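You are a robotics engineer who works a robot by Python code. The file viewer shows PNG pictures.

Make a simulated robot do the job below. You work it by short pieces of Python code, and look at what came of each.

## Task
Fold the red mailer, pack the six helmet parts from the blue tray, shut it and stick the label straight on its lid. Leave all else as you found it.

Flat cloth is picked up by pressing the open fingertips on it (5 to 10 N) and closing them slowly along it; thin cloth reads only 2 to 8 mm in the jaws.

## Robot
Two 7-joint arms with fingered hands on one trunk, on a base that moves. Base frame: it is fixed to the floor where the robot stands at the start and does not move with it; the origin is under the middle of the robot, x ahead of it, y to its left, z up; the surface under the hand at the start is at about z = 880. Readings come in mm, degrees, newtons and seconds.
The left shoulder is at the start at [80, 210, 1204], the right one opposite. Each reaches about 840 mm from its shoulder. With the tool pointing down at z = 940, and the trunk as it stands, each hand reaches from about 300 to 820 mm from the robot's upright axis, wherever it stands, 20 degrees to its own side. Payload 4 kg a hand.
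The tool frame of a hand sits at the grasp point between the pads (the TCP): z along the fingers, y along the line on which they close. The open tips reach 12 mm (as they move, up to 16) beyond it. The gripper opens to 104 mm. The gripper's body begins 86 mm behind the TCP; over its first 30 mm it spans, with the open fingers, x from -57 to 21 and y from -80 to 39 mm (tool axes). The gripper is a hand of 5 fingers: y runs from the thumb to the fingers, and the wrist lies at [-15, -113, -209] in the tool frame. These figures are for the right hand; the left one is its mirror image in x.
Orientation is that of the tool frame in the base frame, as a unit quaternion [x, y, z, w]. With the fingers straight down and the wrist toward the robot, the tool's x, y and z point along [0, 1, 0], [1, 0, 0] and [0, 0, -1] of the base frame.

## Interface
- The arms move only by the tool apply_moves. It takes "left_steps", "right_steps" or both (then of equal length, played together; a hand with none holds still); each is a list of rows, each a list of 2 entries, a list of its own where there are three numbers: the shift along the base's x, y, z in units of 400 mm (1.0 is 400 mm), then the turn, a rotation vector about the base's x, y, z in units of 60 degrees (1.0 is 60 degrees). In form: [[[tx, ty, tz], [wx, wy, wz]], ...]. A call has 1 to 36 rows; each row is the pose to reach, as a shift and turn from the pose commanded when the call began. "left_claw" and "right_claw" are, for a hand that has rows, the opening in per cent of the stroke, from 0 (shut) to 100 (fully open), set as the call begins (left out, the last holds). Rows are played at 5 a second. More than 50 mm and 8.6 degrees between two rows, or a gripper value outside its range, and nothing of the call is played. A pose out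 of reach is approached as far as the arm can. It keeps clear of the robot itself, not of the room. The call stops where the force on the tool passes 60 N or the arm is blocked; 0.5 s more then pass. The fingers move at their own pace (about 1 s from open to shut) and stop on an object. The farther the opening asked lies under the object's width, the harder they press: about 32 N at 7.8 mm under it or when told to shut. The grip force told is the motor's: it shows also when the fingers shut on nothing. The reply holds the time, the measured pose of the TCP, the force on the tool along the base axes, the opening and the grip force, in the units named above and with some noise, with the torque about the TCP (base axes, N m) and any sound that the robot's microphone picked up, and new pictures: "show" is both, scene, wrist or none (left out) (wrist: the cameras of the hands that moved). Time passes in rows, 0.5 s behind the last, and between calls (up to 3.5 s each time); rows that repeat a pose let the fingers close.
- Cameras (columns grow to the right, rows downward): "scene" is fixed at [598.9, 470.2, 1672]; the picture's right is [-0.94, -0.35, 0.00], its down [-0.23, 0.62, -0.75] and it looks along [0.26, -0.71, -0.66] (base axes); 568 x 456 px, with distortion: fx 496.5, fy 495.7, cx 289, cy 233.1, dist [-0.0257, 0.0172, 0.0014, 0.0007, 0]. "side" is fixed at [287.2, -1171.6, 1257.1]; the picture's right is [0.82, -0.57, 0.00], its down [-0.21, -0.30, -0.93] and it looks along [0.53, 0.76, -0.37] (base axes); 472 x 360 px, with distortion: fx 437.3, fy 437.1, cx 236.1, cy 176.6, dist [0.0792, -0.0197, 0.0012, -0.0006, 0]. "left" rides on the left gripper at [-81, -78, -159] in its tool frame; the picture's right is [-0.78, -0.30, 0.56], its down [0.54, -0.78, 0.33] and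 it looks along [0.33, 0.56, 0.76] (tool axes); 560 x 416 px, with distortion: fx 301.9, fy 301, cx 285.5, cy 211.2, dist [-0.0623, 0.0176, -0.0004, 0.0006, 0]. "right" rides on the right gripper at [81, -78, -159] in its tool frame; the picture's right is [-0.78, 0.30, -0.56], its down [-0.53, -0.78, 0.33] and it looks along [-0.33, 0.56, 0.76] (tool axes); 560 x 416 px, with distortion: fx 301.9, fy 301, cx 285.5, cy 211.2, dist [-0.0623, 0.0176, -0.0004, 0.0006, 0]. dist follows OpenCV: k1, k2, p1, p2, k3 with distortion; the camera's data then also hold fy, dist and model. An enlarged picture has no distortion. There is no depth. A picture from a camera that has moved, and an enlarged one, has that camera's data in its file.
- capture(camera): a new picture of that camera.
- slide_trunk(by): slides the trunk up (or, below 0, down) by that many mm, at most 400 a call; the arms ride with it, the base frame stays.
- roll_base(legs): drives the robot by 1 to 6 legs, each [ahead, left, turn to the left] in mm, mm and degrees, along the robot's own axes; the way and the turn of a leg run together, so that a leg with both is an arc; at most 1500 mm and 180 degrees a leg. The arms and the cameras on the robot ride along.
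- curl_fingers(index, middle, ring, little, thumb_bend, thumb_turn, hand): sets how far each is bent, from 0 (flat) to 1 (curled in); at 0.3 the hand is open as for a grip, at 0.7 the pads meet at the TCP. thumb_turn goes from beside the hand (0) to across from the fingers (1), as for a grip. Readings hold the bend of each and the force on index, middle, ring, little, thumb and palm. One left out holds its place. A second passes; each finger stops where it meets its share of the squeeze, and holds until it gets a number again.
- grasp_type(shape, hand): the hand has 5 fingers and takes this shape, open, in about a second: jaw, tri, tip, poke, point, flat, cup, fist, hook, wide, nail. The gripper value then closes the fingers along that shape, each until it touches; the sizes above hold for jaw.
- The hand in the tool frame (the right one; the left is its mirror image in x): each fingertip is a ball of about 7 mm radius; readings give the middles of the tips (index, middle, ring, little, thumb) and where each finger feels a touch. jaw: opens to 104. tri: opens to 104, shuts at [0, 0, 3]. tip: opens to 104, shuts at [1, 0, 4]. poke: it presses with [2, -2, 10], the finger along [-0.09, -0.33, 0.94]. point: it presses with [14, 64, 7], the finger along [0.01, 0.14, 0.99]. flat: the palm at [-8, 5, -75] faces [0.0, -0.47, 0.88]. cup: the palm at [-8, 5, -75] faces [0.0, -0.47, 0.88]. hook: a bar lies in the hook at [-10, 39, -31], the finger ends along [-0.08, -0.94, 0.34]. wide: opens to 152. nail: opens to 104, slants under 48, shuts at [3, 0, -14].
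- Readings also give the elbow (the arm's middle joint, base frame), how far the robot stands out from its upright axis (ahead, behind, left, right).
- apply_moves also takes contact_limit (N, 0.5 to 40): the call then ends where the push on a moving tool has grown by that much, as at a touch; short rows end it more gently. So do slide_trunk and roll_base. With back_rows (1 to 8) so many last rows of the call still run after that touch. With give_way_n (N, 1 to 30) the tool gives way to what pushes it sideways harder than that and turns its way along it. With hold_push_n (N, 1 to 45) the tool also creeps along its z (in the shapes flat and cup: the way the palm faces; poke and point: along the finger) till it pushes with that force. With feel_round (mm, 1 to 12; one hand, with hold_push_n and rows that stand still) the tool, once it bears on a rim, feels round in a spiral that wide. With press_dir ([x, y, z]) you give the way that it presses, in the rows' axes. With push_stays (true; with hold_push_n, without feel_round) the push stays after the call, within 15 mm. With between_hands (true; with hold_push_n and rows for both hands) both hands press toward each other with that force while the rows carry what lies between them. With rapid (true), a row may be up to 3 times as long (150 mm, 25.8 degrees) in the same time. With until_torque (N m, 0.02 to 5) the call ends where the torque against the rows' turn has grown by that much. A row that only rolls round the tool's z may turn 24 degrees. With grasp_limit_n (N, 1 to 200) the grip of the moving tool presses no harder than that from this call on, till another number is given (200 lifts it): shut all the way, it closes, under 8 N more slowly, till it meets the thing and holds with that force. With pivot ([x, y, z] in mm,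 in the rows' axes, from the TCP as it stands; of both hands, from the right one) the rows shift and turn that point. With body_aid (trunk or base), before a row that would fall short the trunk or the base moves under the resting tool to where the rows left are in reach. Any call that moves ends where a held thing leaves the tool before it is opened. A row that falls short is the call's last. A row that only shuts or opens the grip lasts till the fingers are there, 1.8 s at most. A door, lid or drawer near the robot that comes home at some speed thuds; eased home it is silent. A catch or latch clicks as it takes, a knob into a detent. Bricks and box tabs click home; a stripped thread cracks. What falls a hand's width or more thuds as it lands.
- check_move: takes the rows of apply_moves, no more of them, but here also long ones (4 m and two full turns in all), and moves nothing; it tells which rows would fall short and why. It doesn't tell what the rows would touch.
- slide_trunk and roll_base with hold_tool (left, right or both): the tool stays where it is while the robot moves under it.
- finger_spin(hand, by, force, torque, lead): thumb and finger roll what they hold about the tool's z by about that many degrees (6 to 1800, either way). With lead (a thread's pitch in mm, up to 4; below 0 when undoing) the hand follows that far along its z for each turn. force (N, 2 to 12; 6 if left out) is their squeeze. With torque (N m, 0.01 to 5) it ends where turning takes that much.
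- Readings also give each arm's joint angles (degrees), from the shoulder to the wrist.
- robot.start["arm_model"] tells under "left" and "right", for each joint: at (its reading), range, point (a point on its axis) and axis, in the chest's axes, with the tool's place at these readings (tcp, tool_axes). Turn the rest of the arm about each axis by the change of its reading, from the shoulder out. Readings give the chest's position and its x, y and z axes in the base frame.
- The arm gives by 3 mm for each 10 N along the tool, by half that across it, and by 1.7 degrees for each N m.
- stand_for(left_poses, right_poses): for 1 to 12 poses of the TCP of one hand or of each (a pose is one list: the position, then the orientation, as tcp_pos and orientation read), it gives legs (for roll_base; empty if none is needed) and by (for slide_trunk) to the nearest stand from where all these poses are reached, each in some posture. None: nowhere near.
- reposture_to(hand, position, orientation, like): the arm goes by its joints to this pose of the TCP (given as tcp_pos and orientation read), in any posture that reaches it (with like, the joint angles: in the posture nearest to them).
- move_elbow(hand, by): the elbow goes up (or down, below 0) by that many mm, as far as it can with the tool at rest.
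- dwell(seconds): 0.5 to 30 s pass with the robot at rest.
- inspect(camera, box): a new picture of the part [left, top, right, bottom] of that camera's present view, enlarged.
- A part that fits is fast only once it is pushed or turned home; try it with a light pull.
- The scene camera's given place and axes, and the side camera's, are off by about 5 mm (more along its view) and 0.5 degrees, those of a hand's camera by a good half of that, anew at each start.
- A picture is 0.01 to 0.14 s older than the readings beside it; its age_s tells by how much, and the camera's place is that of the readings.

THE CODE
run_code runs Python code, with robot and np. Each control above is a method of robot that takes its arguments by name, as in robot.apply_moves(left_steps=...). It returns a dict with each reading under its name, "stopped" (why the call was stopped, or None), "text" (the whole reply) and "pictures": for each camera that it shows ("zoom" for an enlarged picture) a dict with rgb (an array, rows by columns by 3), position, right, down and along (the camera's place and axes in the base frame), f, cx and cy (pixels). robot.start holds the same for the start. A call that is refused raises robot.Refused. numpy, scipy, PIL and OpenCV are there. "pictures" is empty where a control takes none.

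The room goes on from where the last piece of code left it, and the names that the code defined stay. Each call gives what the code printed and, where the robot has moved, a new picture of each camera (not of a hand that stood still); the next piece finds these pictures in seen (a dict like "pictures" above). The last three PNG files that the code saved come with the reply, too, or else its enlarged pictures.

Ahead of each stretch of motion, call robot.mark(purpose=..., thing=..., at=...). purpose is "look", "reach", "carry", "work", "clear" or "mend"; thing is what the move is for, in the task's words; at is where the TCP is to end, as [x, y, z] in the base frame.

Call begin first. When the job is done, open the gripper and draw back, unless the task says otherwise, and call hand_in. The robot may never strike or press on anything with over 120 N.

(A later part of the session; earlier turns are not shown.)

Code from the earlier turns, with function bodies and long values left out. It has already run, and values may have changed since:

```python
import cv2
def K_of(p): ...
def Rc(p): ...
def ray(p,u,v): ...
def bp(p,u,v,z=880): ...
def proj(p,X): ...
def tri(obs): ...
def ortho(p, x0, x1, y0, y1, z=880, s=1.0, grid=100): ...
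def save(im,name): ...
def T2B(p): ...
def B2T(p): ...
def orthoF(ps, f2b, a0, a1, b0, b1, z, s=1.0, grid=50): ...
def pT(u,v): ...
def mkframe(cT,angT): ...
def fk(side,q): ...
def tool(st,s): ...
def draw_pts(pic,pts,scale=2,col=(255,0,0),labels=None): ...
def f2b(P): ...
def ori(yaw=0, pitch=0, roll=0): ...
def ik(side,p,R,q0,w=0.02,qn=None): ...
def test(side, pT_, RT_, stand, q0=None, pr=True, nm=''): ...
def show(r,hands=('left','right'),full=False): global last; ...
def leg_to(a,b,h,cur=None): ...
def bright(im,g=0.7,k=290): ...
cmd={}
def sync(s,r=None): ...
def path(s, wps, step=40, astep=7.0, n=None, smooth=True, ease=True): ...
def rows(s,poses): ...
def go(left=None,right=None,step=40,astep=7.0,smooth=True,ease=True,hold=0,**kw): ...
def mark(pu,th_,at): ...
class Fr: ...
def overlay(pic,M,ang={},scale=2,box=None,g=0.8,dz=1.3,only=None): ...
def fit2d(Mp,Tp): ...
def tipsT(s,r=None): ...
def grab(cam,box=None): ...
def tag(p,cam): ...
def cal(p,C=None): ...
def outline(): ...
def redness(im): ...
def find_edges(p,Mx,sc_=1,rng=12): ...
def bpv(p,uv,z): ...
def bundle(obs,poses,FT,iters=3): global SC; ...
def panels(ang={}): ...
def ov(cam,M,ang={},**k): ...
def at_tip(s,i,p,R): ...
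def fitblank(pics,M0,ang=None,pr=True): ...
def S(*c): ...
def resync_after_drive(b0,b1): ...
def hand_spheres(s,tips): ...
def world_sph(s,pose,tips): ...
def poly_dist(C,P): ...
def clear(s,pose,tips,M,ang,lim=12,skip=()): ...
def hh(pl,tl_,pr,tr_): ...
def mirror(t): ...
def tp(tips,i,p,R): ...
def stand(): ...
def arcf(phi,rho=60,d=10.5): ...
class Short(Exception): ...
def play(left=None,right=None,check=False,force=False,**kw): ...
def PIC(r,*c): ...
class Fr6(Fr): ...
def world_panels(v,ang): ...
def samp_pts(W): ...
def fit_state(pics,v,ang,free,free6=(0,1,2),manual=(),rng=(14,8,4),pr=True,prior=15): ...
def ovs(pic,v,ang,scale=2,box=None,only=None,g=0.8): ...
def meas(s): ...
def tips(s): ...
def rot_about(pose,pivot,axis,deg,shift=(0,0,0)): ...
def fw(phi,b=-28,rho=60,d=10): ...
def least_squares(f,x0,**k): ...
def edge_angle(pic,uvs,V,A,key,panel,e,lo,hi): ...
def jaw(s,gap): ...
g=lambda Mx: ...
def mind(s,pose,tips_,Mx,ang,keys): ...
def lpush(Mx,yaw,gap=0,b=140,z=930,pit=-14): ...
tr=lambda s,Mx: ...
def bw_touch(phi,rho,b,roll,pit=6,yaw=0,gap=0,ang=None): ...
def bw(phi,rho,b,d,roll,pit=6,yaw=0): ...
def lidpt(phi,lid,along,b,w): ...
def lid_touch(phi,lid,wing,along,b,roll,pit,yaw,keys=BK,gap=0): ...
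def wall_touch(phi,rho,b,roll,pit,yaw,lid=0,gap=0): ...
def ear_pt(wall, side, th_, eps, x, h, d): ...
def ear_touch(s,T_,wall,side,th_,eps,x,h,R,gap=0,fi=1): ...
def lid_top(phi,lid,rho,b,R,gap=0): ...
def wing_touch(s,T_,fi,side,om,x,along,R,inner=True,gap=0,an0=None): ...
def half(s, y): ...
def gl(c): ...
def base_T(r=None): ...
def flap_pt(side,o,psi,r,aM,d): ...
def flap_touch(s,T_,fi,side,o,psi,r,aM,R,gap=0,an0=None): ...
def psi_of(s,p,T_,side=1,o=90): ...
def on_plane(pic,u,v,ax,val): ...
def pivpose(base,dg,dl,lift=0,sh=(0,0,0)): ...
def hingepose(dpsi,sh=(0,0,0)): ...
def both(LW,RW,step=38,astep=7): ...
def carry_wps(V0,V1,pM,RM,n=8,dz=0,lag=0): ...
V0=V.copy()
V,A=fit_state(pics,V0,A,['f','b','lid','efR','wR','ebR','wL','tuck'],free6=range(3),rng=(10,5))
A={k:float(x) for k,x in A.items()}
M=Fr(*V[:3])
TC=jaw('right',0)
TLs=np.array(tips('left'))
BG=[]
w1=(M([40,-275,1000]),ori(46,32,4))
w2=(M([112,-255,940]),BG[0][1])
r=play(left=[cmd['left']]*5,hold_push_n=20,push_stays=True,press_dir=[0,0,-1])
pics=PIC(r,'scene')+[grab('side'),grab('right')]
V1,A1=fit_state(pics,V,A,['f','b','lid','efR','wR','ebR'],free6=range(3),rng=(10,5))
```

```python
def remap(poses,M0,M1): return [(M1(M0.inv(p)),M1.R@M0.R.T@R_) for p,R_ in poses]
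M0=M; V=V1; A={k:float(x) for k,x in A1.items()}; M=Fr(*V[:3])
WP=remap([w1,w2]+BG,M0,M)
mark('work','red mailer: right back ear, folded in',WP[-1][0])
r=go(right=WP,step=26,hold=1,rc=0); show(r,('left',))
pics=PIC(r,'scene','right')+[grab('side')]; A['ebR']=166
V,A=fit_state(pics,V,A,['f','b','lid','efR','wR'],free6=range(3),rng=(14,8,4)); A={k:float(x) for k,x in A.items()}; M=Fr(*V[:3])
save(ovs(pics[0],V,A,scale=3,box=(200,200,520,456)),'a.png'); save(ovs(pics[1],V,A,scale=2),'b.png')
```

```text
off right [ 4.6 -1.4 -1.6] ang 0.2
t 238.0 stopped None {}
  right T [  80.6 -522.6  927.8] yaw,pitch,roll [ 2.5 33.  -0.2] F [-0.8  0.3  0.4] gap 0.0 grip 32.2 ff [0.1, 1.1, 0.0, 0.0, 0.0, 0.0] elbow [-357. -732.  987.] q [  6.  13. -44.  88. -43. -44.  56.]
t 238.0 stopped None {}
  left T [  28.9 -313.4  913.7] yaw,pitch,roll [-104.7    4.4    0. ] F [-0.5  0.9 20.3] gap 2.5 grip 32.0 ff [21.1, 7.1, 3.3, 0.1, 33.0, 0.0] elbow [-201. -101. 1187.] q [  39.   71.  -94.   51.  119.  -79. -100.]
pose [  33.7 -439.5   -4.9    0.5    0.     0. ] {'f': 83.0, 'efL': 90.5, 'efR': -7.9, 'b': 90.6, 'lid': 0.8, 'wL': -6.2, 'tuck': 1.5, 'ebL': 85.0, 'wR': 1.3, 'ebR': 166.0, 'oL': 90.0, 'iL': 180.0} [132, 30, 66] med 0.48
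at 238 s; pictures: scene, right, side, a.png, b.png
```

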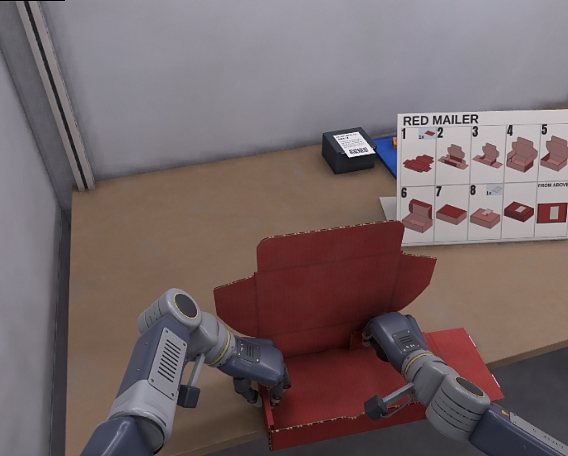

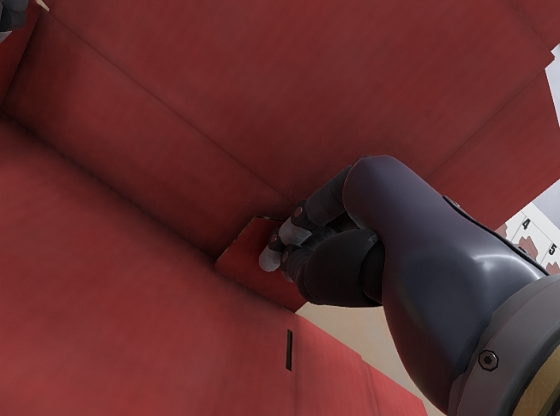

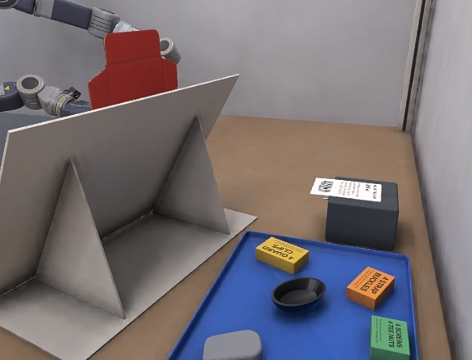

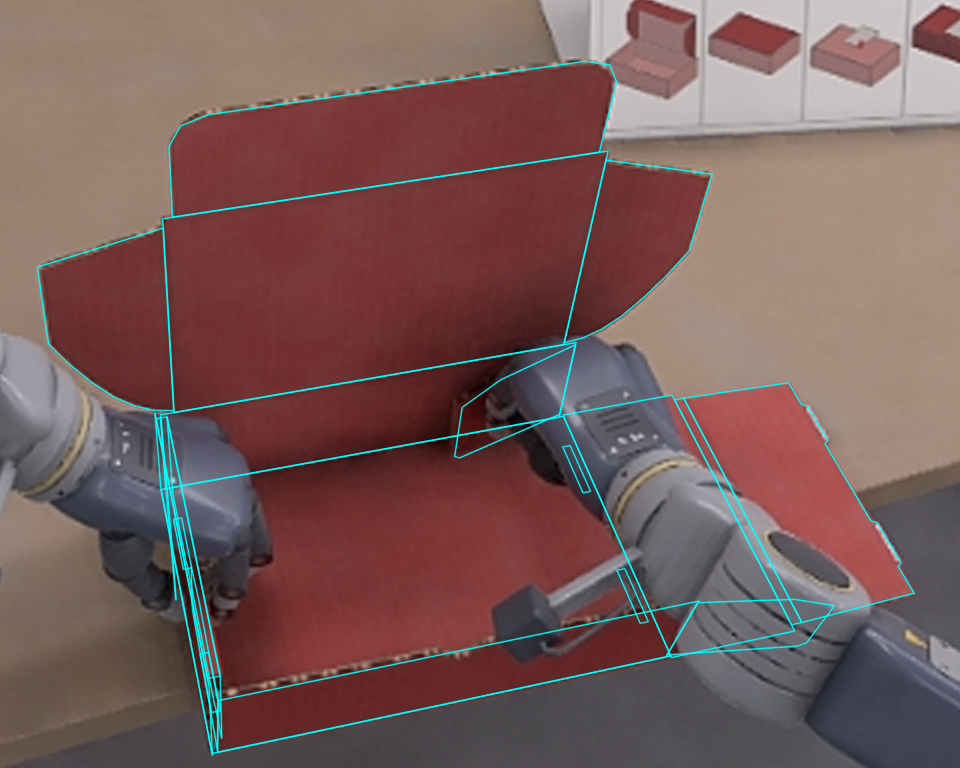

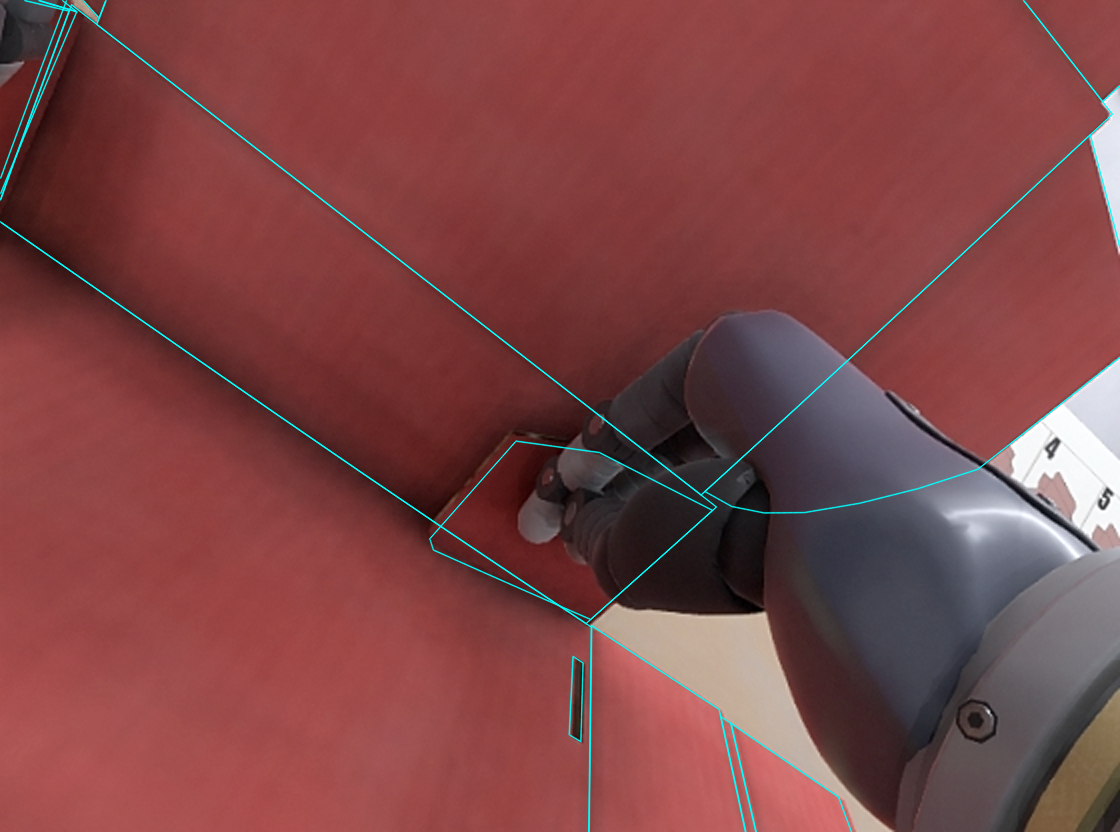

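```python
A['ebR']=90; A['f']=85
EG=[]
for eps,gap,yaw,pit,x,hh_,tb in ((-8,9,22,32,52,38,85),(20,0,22,30,52,38,86),(50,0,20,24,56,38,88),(80,0,16,16,58,38,88),(110,0,12,8,58,38,87),(140,0,6,2,58,40,85),(166,0,2,-2,58,44,84)):
    R_=ori(yaw,pit,0)
    p_,m_,d_,an=ear_touch('right',TC,-1,-1,tb,eps,x,hh_,R_,gap=gap,fi=0 if eps<100 else 4); EG.append(p_)
    print(eps,M.inv(p_[0]).round(0),m_[2],round(d_,1),clear('right',p_,TC,M,an,lim=14),hh(cmd['left'],TLs,p_,TC))
c0=cmd['right']; x1=(M([42,-82,965]),ori(4,33,0)); x2=(M([10,-110,990]),ori(10,33,0)); x3=(M([-100,-172,985]),ori(20,32,0)); x4=(EG[0][0]+[-14,-2,35],EG[0][1])
for q in path('right',[x1,x2,x3,x4,EG[0]],step=22): print(M.inv(q[0]).round(0),clear('right',q,TC,M,A,lim=14))
go(right=[x1,x2,x3,x4]+EG,step=28,check=True)
```

```text
-8 [-141. -183.  914.] ring 42.0 ['efR-ring 9', 'efR-mid 13'] mid/idxT 273
20 [ -94. -193.  919.] mid 22.0 ['efR-mid 0', 'efR-ring 5', 'efR-ringT 11'] mid/idxT 266
50 [ -56. -183.  921.] mid 12.9 ['efR-mid 0', 'efR-idxT 4', 'efR-idx 4'] mid/idx 247
80 [ -36. -157.  923.] idx 11.1 ['efR-idx 0', 'efR-idxT 2', 'efR-mid 8'] mid/idx 218
110 [ -20. -120.  926.] idx 15.1 ['efR-idx 0', 'efR-idxT 1', 'efR-th 4', 'ebR-mid -7', 'ebR-ring 3', 'ebR-midT 5'] mid/idx 180
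140 [-32. -91. 928.] th 13.9 ['efR-th 0', 'efR-thT 4', 'efR-idxT 10', 'ebR-ring 9', 'ebR-litT 11', 'ebR-lit 11'] mid/idx 151
166 [-55. -74. 930.] th 12.8 ['f-th 13', 'efR-th 0', 'efR-thT 3'] mid/idx 137
[ 51. -79. 941.] ['b-mid 7', 'b-ring 9', 'b-ringT 13', 'lid-mid 3', 'lid-ring 7', 'ebR-litT -0', 'ebR-lit 8', 'ebR-ringT 14', 'wR-ring 12']
[ 47. -80. 955.] ['lid-mid 7', 'lid-ring 11', 'ebR-litT 10', 'ebR-ringT 14']
[ 40. -83. 968.] ['lid-mid 13']
[ 32. -90. 978.] []
[  21. -100.  987.] []
[   8. -112.  990.] []
[  -8. -123.  990.] []
[ -24. -134.  989.] []
[ -42. -144.  989.] []
[ -60. -154.  988.] []
[ -78. -163.  987.] []
[ -96. -171.  985.] []
[-114. -176.  982.] []
[-130. -180.  975.] []
[-144. -183.  966.] []
[-154. -186.  954.] []
[-153. -186.  939.] []
[-148. -184.  926.] []
[-141. -183.  914.] ['efR-ring 9', 'efR-mid 13']
25 rows: every row is in reach
at 238 s; pictures: scene, side
```

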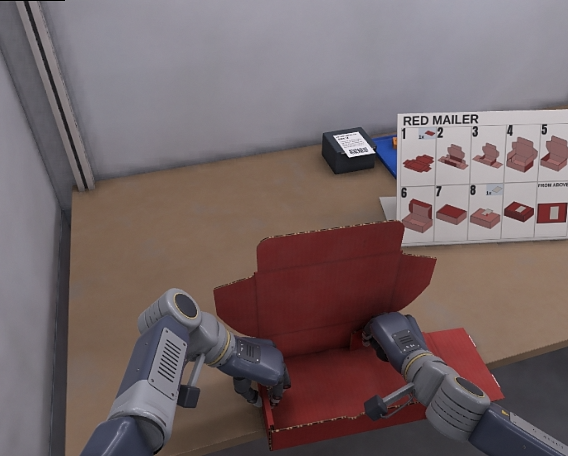

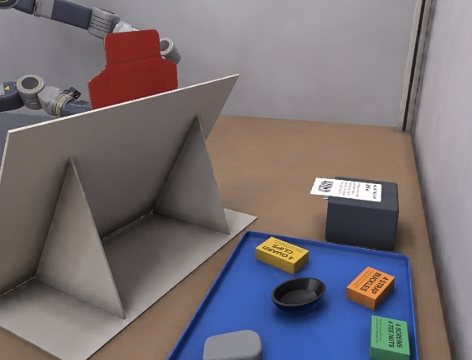

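```python
EG=[]
for eps,gap,yaw,pit,x,hh_,tb in ((-8,9,22,32,52,38,85),(20,0,22,32,52,38,86),(50,0,20,30,54,38,88),(80,0,14,28,52,40,88),(110,0,8,25,50,42,87),(140,0,4,14,54,44,85),(166,0,2,0,58,46,84)):
    R_=ori(yaw,pit,0)
    p_,m_,d_,an=ear_touch('right',TC,-1,-1,tb,eps,x,hh_,R_,gap=gap,fi=0 if eps<100 else 4); EG.append(p_)
    print(eps,M.inv(p_[0]).round(0),m_[2],round(d_,1),clear('right',p_,TC,M,an,lim=14))
c0=cmd['right']; cmd['right']=EG[2]
print(min(mind('right',q,TC,M,A,['ebR'])[0] for q in path('right',EG[3:],step=6))); cmd['right']=c0
x1=(M([38,-80,962]),ori(4,33,0))
```

```text
-8 [-141. -183.  914.] ring 42.0 ['efR-ring 9', 'efR-mid 13']
20 [ -93. -193.  918.] mid 21.1 ['efR-mid 0', 'efR-ring 5', 'efR-ringT 10']
50 [ -56. -180.  920.] mid 10.7 ['efR-mid 0', 'efR-idxT 2', 'efR-idx 3']
80 [ -42. -154.  923.] idx 9.1 ['efR-idx 0', 'efR-idxT 0', 'efR-mid 9']
110 [ -29. -123.  932.] idx 14.5 ['f-th 10', 'efR-idx 0', 'efR-th 0', 'efR-idxT 1', 'ebR-mid 7']
140 [-33. -97. 934.] th 17.6 ['efR-th 0', 'efR-thT 8', 'efR-idxT 14', 'ebR-ring 12']
166 [-55. -74. 933.] th 13.1 ['f-th 13', 'efR-th 0', 'efR-thT 4']
7.19327119285375
at 238 s; pictures: none, as the robot has not moved
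```

```python
mark('work','red mailer: right front ear, folded in',EG[-1][0])
r=go(right=[x1,x2,x3,x4]+EG,step=26,hold=1); show(r,('left',))
pics=PIC(r,'scene','right')+[grab('side'),grab('left')]; A['efR']=165
V,A=fit_state(pics,V,A,['f','b','lid','wR'],free6=range(3),rng=(14,8,4)); A={k:float(x) for k,x in A.items()}; M=Fr(*V[:3])
save(ovs(pics[0],V,A,scale=3,box=(200,200,520,456)),'a.png'); save(ovs(pics[1],V,A,scale=2),'b.png'); save(ovs(pics[3],V,A,scale=2),'c.png')
```

```text
t 244.3 stopped None {}
  right T [ -29.3 -509.2  932.3] yaw,pitch,roll [ 1.8 -0.   0. ] F [ 0.9 -0.5 -1.5] gap 0.0 grip 15.7 ff [0.0, 0.0, 0.0, 0.0, 0.0, 0.0] elbow [-318. -725.  997.] q [ -1.  21. -41. 100. -10. -88.  40.]
t 244.3 stopped None {}
  left T [  28.9 -313.5  913.5] yaw,pitch,roll [-104.7    4.4    0. ] F [-0.5  1.5 19.7] gap 2.5 grip 32.0 ff [21.2, 7.1, 3.1, 0.1, 33.0, 0.1] elbow [-201. -100. 1184.] q [  39.   71.  -94.   52.  119.  -79. -100.]
pose [  32.8 -438.9   -4.7    0.5    0.     0. ] {'f': 85.4, 'efL': 90.5, 'efR': 165.0, 'b': 89.7, 'lid': 1.7, 'wL': -6.2, 'tuck': 1.5, 'ebL': 85.0, 'wR': 2.0, 'ebR': 90.0, 'oL': 90.0, 'iL': 180.0} [137, 32, 66, 68] med 0.75
at 244 s; pictures: scene, right, side, a.png, b.png, c.png
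```

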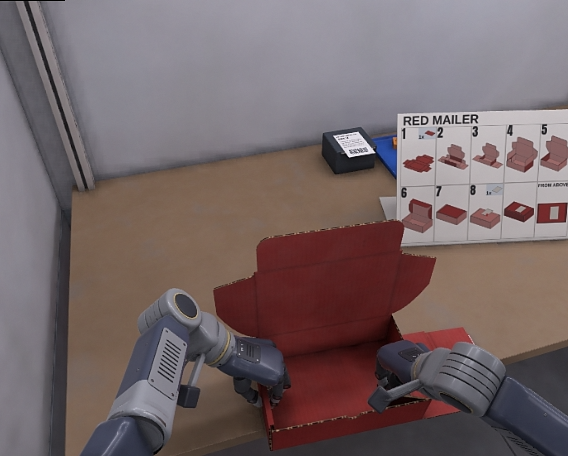

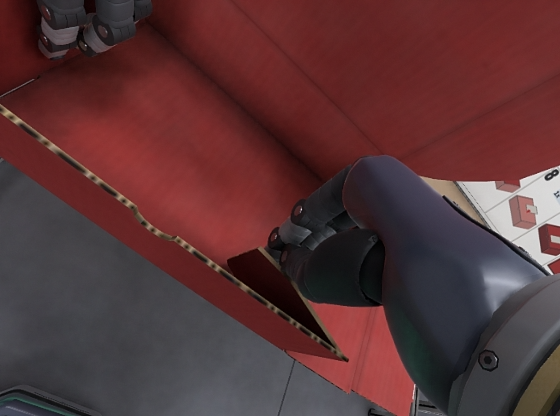

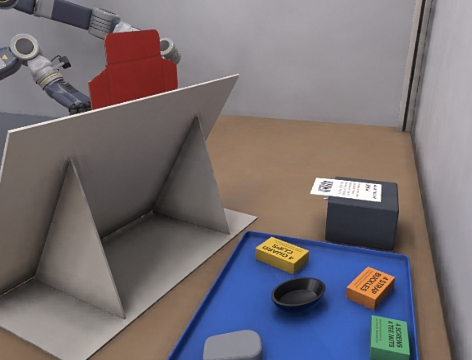

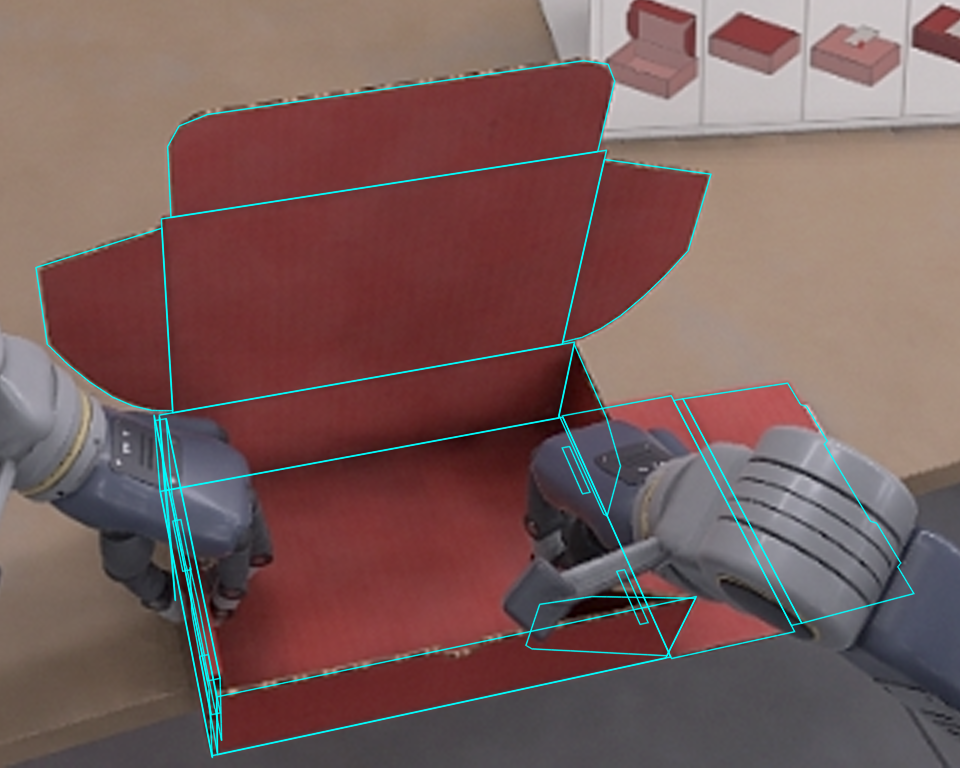

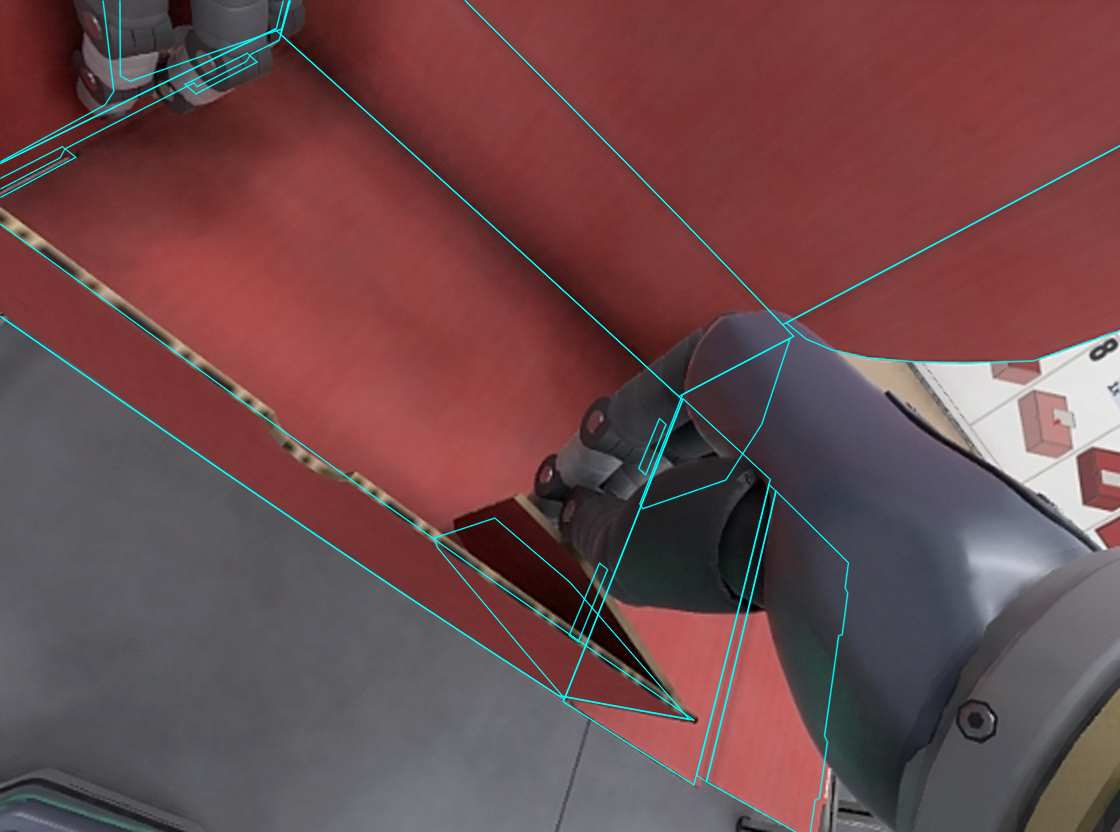

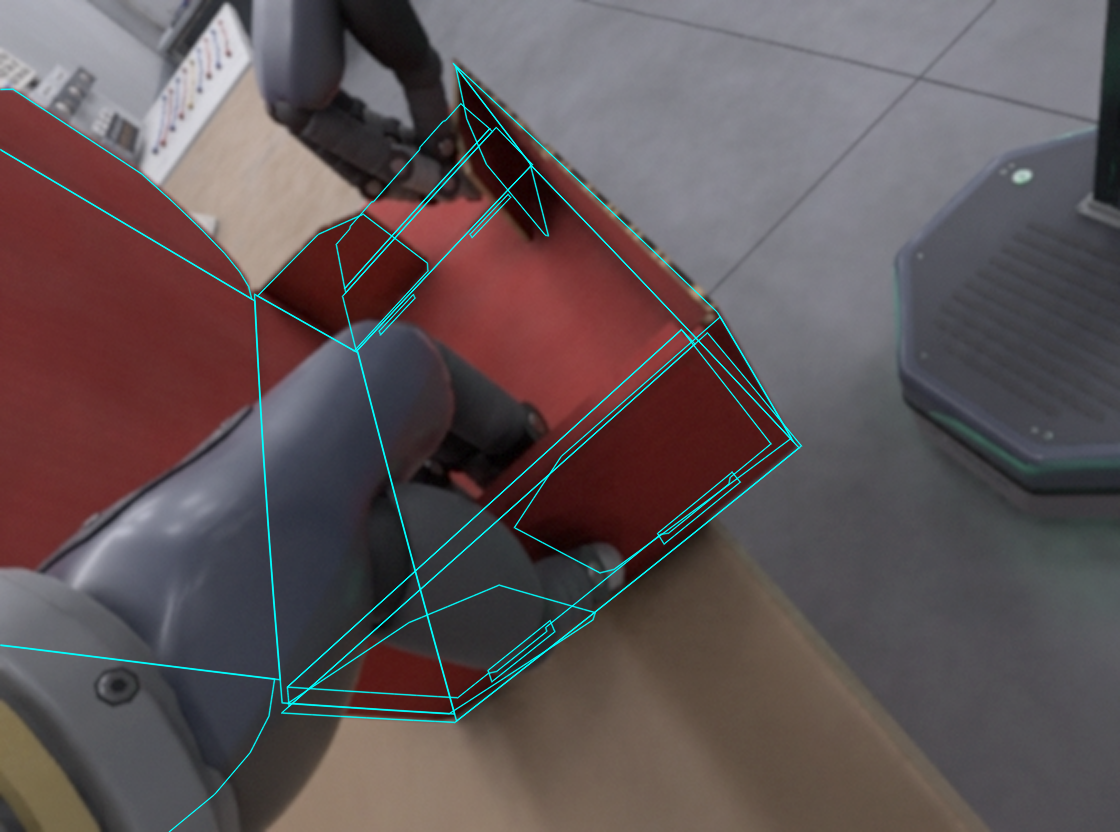

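```python
z2=grab('right',(0,0,150,112)); save(cv2.resize(bright(z2['rgb']),None,fx=1.5,fy=1.5),'b.png')
A['efR']=90
TH=half('right',46); Y0=V[2]+90
FG=[]
for o,psi,rr,aM,ry,pit,gap in ((0,0,38,-58,-48,56,4),(14,12,42,-50,-46,54,0),(38,18,45,-35,-40,50,0),(62,20,45,-20,-32,46,0),(88,22,44,-8,-24,42,0),(90,48,41,-2,-18,34,0),(90,75,39,0,-12,22,0)):
    p_,m_,d_,an=flap_touch('right',TH,1,-1,o,psi,rr,aM,ori(Y0+ry,pit,0),gap); FG.append(p_)
    tw=M.inv(p_[0]+TH@p_[1].T)
    print(o,psi,M.inv(p_[0]).round(0),m_[2],round(d_,1),'idx',tw[0].round(0),'ring',tw[2].round(0),'th',tw[4].round(0),clear('right',p_,TH,M,an,lim=12))
for z,ry,pit,aM in ((954,-6,11,-12),(930,-2,6,-12),(902,0,3,-12)):
    p_=tp(TH,4,M([aM,-140.5,z]),ori(Y0+ry,pit,0)); FG.append(p_); psi,w=psi_of('right',p_,TH,-1); tw=M.inv(p_[0]+TH@p_[1].T)
    print(psi,w,M.inv(p_[0]).round(0),'mid',tw[1].round(0),clear('right',p_,TH,M,{**A,'oR':90,'iR':psi},lim=16),hh(cmd['left'],TLs,p_,TH))
for rho in (15,21):
    q=(M([-8,-127.7,904]),ori(Y0,3,rho)); print(rho,clear('right',q,jaw('right',12),M,{**A,'oR':90,'iR':180},lim=25,skip=('efR','ebR','iR','oR')))
```

```text
0 0 [ -89. -264.  798.] mid 48.4 idx [ -70. -239.  832.] ring [ -49. -266.  835.] th [ -90. -265.  790.] ['iR-mid 4', 'iR-ring 9']
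14 12 [ -81. -277.  857.] mid 33.1 idx [ -62. -251.  890.] ring [ -40. -277.  893.] th [ -83. -279.  849.] ['iR-mid 0']
38 18 [ -66. -254.  929.] idxT 17.5 idx [ -49. -224.  960.] ring [ -24. -248.  962.] th [ -68. -256.  921.] ['iR-idxT 0', 'iR-idx 3', 'iR-mid 3']
62 20 [ -49. -217.  967.] idxT 17.3 idx [ -35. -183.  996.] ring [  -7. -203.  999.] th [ -51. -220.  960.] ['iR-idxT 0', 'iR-idx 8', 'iR-midT 8']
88 22 [ -34. -162.  983.] idxT 14.8 idx [ -24. -125. 1009.] ring [   7. -141. 1012.] th [ -35. -166.  976.] ['iR-idxT 0', 'iR-midT 6', 'iR-idx 12']
90 48 [ -25. -142.  978.] idxT 11.9 idx [ -18. -101.  999.] ring [  14. -113. 1002.] th [ -27. -147.  971.] ['sR-thT 11', 'iR-idxT 0', 'iR-midT 3', 'iR-ringT 10']
90 75 [ -20. -134.  970.] idxT 9.4 idx [-17. -89. 981.] ring [ 16. -97. 984.] th [ -21. -140.  964.] ['efR-thT 9', 'oR-thT 2', 'sR-thT 2', 'iR-idxT 0', 'iR-midT 0', 'iR-thT 4']
104.0 midT [ -11. -133.  958.] mid [  5. -88. 961.] ['efR-thT 5', 'oR-thT 0', 'oR-th 8', 'sR-thT 0', 'sR-th 8', 'iR-midT 0', 'iR-idxT 1', 'iR-ringT 4'] mid/mid 158
137.0 midT [ -12. -133.  934.] mid [  1. -87. 932.] ['efR-thT 3', 'efR-th 7', 'ebR-thT 12', 'ebR-th 15', 'oR-thT 0', 'oR-th 4', 'sR-th 7', 'iR-midT 1', 'iR-idxT 1', 'iR-ringT 3'] mid/mid 151
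154.0 idxT [ -12. -133.  905.] mid [ -1. -86. 901.] ['base-midT 11', 'base-idxT 12', 'base-thT 14', 'efR-thT 3', 'efR-th 6', 'ebR-thT 12', 'ebR-th 14', 'ebR-lit 15', 'oR-thT 0', 'oR-th 3', 'sR-lit 10', 'sR-th 11', 'sR-idx 13', 'iR-idxT 0', 'iR-midT 1', 'iR-ringT 2', 'table-midT 14'] mid/mid 146
15 ['base-ringT 6', 'base-midT 6', 'base-idxT 11', 'b-palm 18', 'b-lit 18', 'lid-palm 13', 'lid-lit 14', 'wR-flange 5', 'wR-palm 6', 'wR-lit 16', 'sR-palm 5', 'sR-lit 5', 'sR-idx 9', 'table-ringT 9']
21 ['base-ringT 3', 'base-midT 5', 'base-litT 10', 'b-palm 9', 'b-lit 9', 'lid-palm 6', 'lid-lit 7', 'wR-flange -6', 'wR-palm -4', 'wR-lit 10', 'sR-palm -1', 'sR-lit 4', 'sR-th 9', 'table-ringT 6']
at 244 s; pictures: b.png
```

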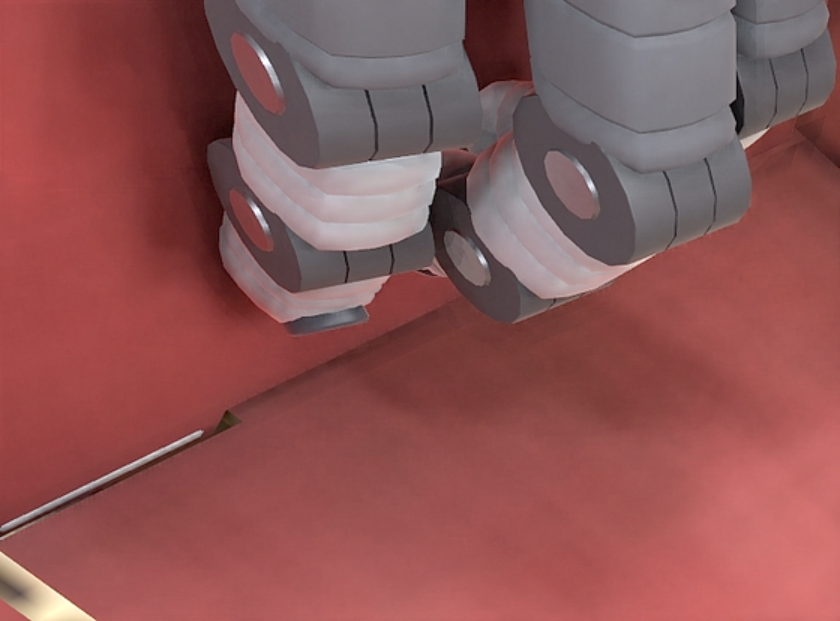

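```python
e0=(cmd['right'][0]+M.R@np.array([-8,1,0.]),cmd['right'][1])
pre=(FG[0][0]+M.R@np.array([-42,0,0.]),FG[0][1])
EX=[(M([-54,-76,968]),ori(3,3,0)),(M([-70,-105,992]),ori(8,12,0)),(M([-135,-200,950]),ori(25,38,0)),(pre[0]+[-4,8,60],pre[1]),pre]
c0=cmd['right']; cmd['right']=e0; pp=[e0,e0]+path('right',EX,step=36); 
print([ (M.inv(q[0]).round(0).tolist(),c) for q in path('right',EX,step=15) for c in [clear('right',q,TC,M,A,lim=12)] if c], clear('right',pre,TH,M,A,lim=30)); cmd['right']=c0
c=robot.check_move(right_steps=rows('right',EX+FG)); print(c['text'].split('\n')[0][:400])
```

```text
[([-58.0, -73.0, 941.0], ['f-th 9', 'efR-litT 5', 'efR-lit 8']), ([-56.0, -74.0, 950.0], ['efR-litT 7'])] ['iR-ring 29']
every row is in reach
at 244 s; pictures: scene, side
```

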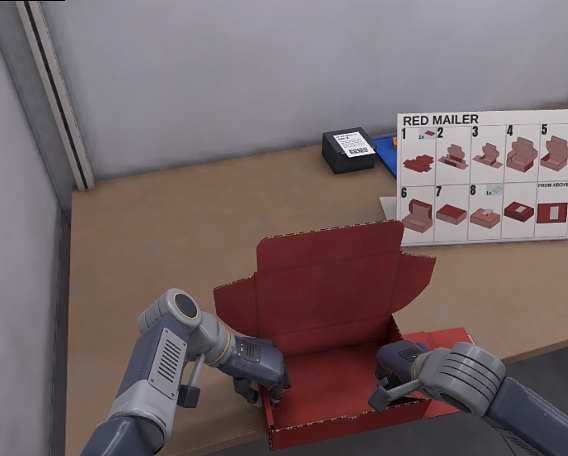

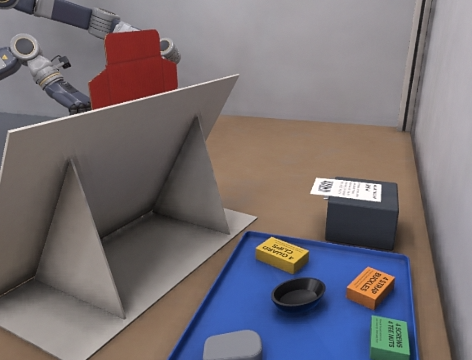

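```python
mark('reach','red mailer: right side flap, from below',pre[0])
r=play(right=pp)
pics=PIC(r,'scene','right')+[grab('side'),grab('left')]
r=robot.curl_fingers(hand='right',index=0.39,middle=0.39,ring=0.39,little=0.39,thumb_bend=0.68); show(r)
print(r['right_bend'],np.array(tips('right')).round(1))
V,A=fit_state(pics,V,A,['f','b','lid','wR'],free6=range(3),rng=(14,8,4)); A={k:float(x) for k,x in A.items()}; M=Fr(*V[:3])
save(ovs(pics[0],V,A,scale=3,box=(200,200,520,456)),'a.png'); save(ovs(pics[3],V,A,scale=2),'c.png')
```

```text
t 249.7 stopped None {}
  right T [-121.7 -692.   796.7] yaw,pitch,roll [36.9 55.9  0.2] F [-0.2 -0.3  0.6] gap 0.0 grip 31.7 ff [0.0, 0.0, 0.1, 0.0, 0.0, 0.0] elbow [-461. -915. 1066.] q [-79. -40.  31.  62.  19.  62.  11.]
t 251.0 stopped None {}
  left T [  29.  -313.6  913.3] yaw,pitch,roll [-104.6    4.2    0. ] F [-0.   2.8 20.9] gap 2.5 grip 31.9 ff [20.9, 7.1, 3.3, 0.0, 33.4, 0.1] elbow [-202. -101. 1187.] q [  39.   71.  -94.   51.  119.  -79. -100.]
  right T [-121.7 -692.1  796.6] yaw,pitch,roll [36.9 55.9  0.2] F [-0.3  0.2  0.2] gap 0.0 grip 0.1 ff [0.0, 0.1, 0.0, 0.0, 0.1, 0.0] elbow [-461. -915. 1066.] q [-79. -40.  31.  62.  19.  62.  11.]
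[0.72, 0.7, 0.41, 0.42, 0.79, 1.0] [[  6.4   1.8   1. ]
 [-10.9   8.4   1.1]
 [-28.2  44.5   1. ]
 [-41.7  45.4 -14.7]
 [ -2.1  13.3  -5.6]]
pose [  33.2 -439.9   -4.7    0.5    0.     0. ] {'f': 85.5, 'efL': 90.5, 'efR': 90.0, 'b': 89.8, 'lid': 1.6, 'wL': -6.2, 'tuck': 1.5, 'ebL': 85.0, 'wR': 2.2, 'ebR': 90.0, 'oL': 90.0, 'iL': 180.0} [153, 75, 66, 81] med 0.72
at 251 s; pictures: scene, right, side, a.png, c.png
```

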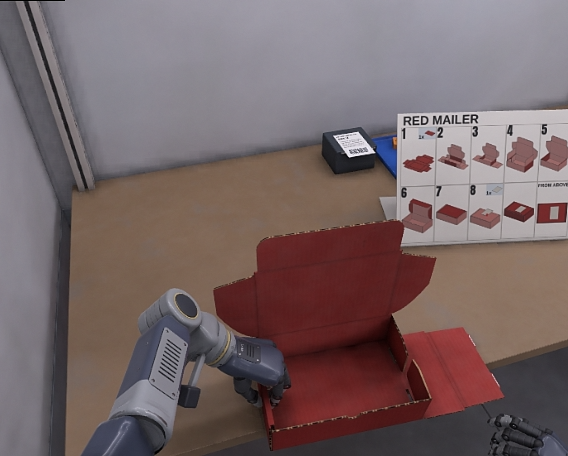

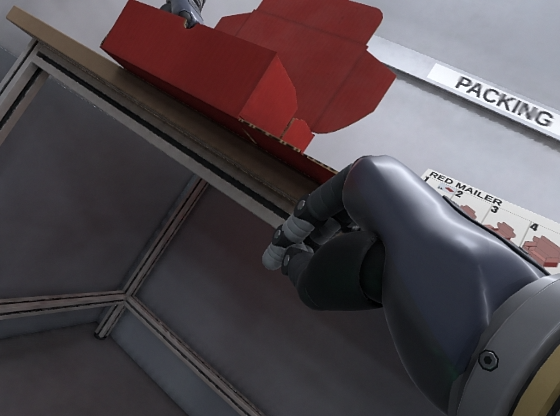

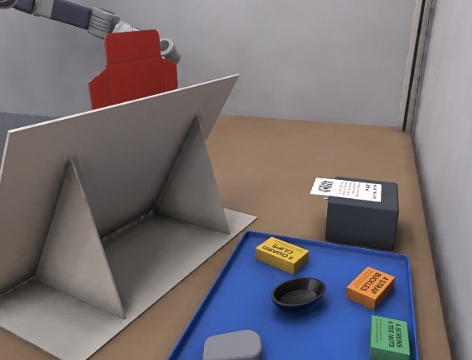

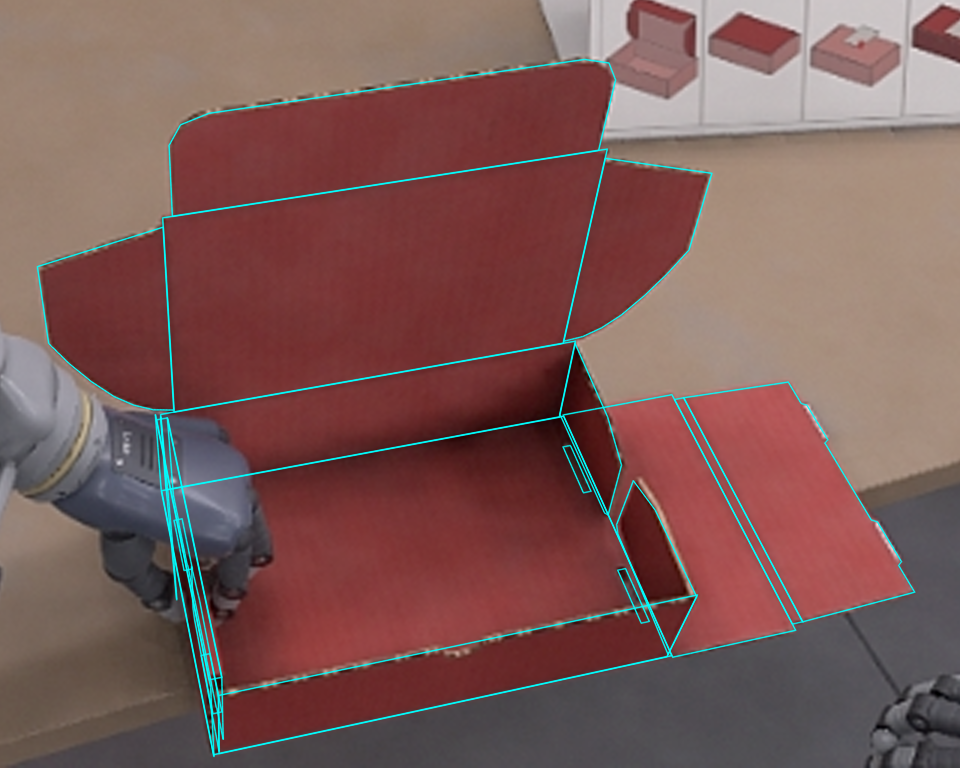

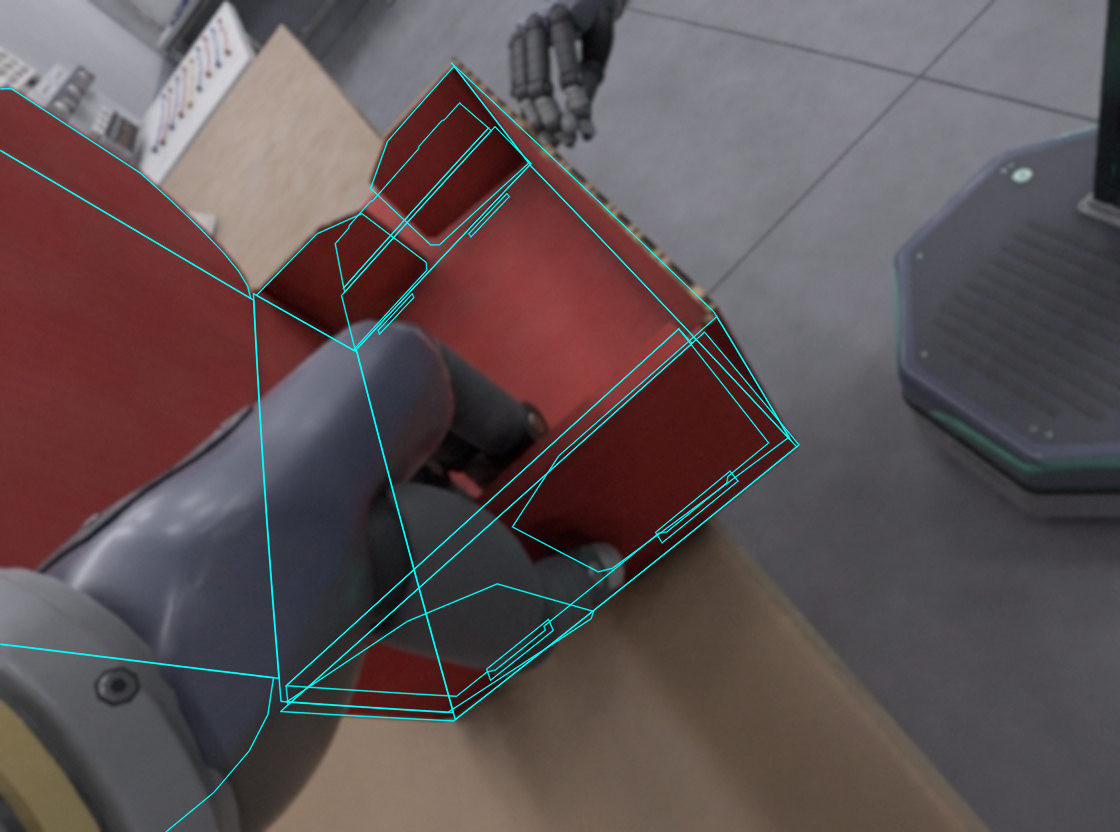

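```python
r=robot.curl_fingers(hand='right',index=0.39,middle=0.39,ring=0.39,little=0.39,thumb_bend=0.68); show(r,('right',))
print(r['right_bend'],np.array(tips('right')).round(1))
```

```text
t 252.3 stopped None {}
  right T [-121.7 -692.1  796.6] yaw,pitch,roll [36.9 55.9  0.2] F [0.3 0.4 0.7] gap 11.1 grip 0.0 ff [0.1, 0.0, 0.1, 0.1, 0.0, 0.0] elbow [-461. -915. 1066.] q [-79. -40.  31.  62.  19.  62.  11.]
[0.6, 0.53, 0.39, 0.39, 0.69, 1.0] [[  4.8  18.7   4.6]
 [-11.6  28.2   5.4]
 [-27.7  48.1   0.3]
 [-43.5  48.5 -14.8]
 [ -3.   -5.7   0.6]]
at 252 s; pictures: scene, right, side
```

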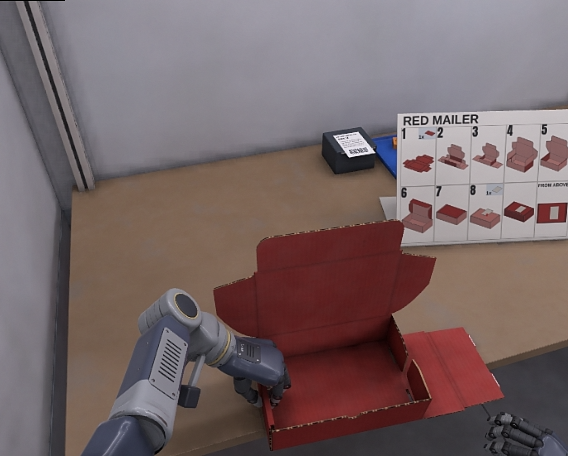

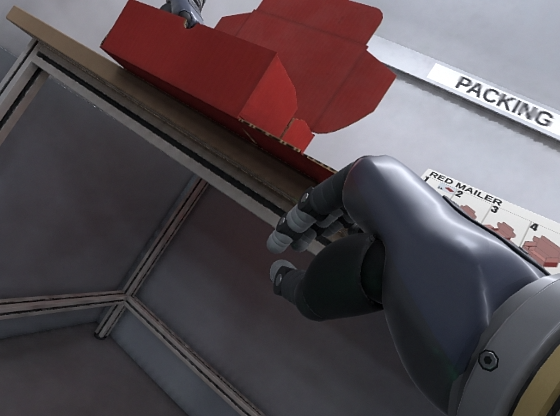

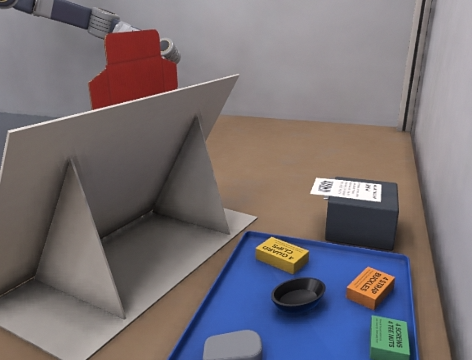

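```python
mark('work','red mailer: right side wall, raised',FG[4][0])
r=go(right=FG[:5],step=25,astep=5); show(r,('left',))
print(r['right_bend'],np.array(tips('right')).round(1))
pics=PIC(r,'scene','right')+[grab('side'),grab('left')]
A['oR']=88;A['iR']=20
V,A=fit_state(pics,V,A,['f','b','lid','wR','oR','iR'],free6=range(3)); A={k:float(x) for k,x in A.items()}; M=Fr(*V[:3])
save(ovs(pics[0],V,A,scale=3,box=(200,200,520,456)),'a.png'); save(ovs(pics[3],V,A,scale=2),'c.png')
```

```text
t 255.9 stopped None {}
  right T [ -15.8 -599.7  985.1] yaw,pitch,roll [60.9 42.2  0. ] F [ 0.7 -0.6  0.6] gap 42.6 grip 1.0 ff [1.7, 0.0, 0.0, 0.1, 0.0, 0.1] elbow [-356. -966. 1131.] q [-106.  -58.   70.   94.  -30.   30.   79.]
t 255.9 stopped None {}
  left T [  30.9 -315.1  912.9] yaw,pitch,roll [-104.8    4.2    0.1] F [-0.5  1.3 19.6] gap 2.5 grip 32.3 ff [21.3, 7.0, 3.3, 0.0, 33.4, 0.0] elbow [-200. -100. 1186.] q [  39.   71.  -94.   52.  119.  -79. -100.]
[0.4, 0.39, 0.39, 0.39, 0.68, 1.0] [[  6.9  46.6   3.3]
 [-11.5  47.7   3.8]
 [-27.7  48.1   0.3]
 [-43.5  48.5 -14.8]
 [ -3.1 -10.6   3.4]]
pose [  29.8 -438.6   -4.8    0.5    0.     0. ] {'f': 88.7, 'efL': 90.5, 'efR': 90.0, 'b': 86.5, 'lid': 4.6, 'wL': -6.2, 'tuck': 1.5, 'ebL': 85.0, 'wR': 1.5, 'ebR': 90.0, 'oL': 90.0, 'iL': 180.0, 'oR': 92.5, 'iR': 11.2} [132, 79, 72, 72] med 0.84
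at 256 s; pictures: scene, right, side, a.png, c.png
```

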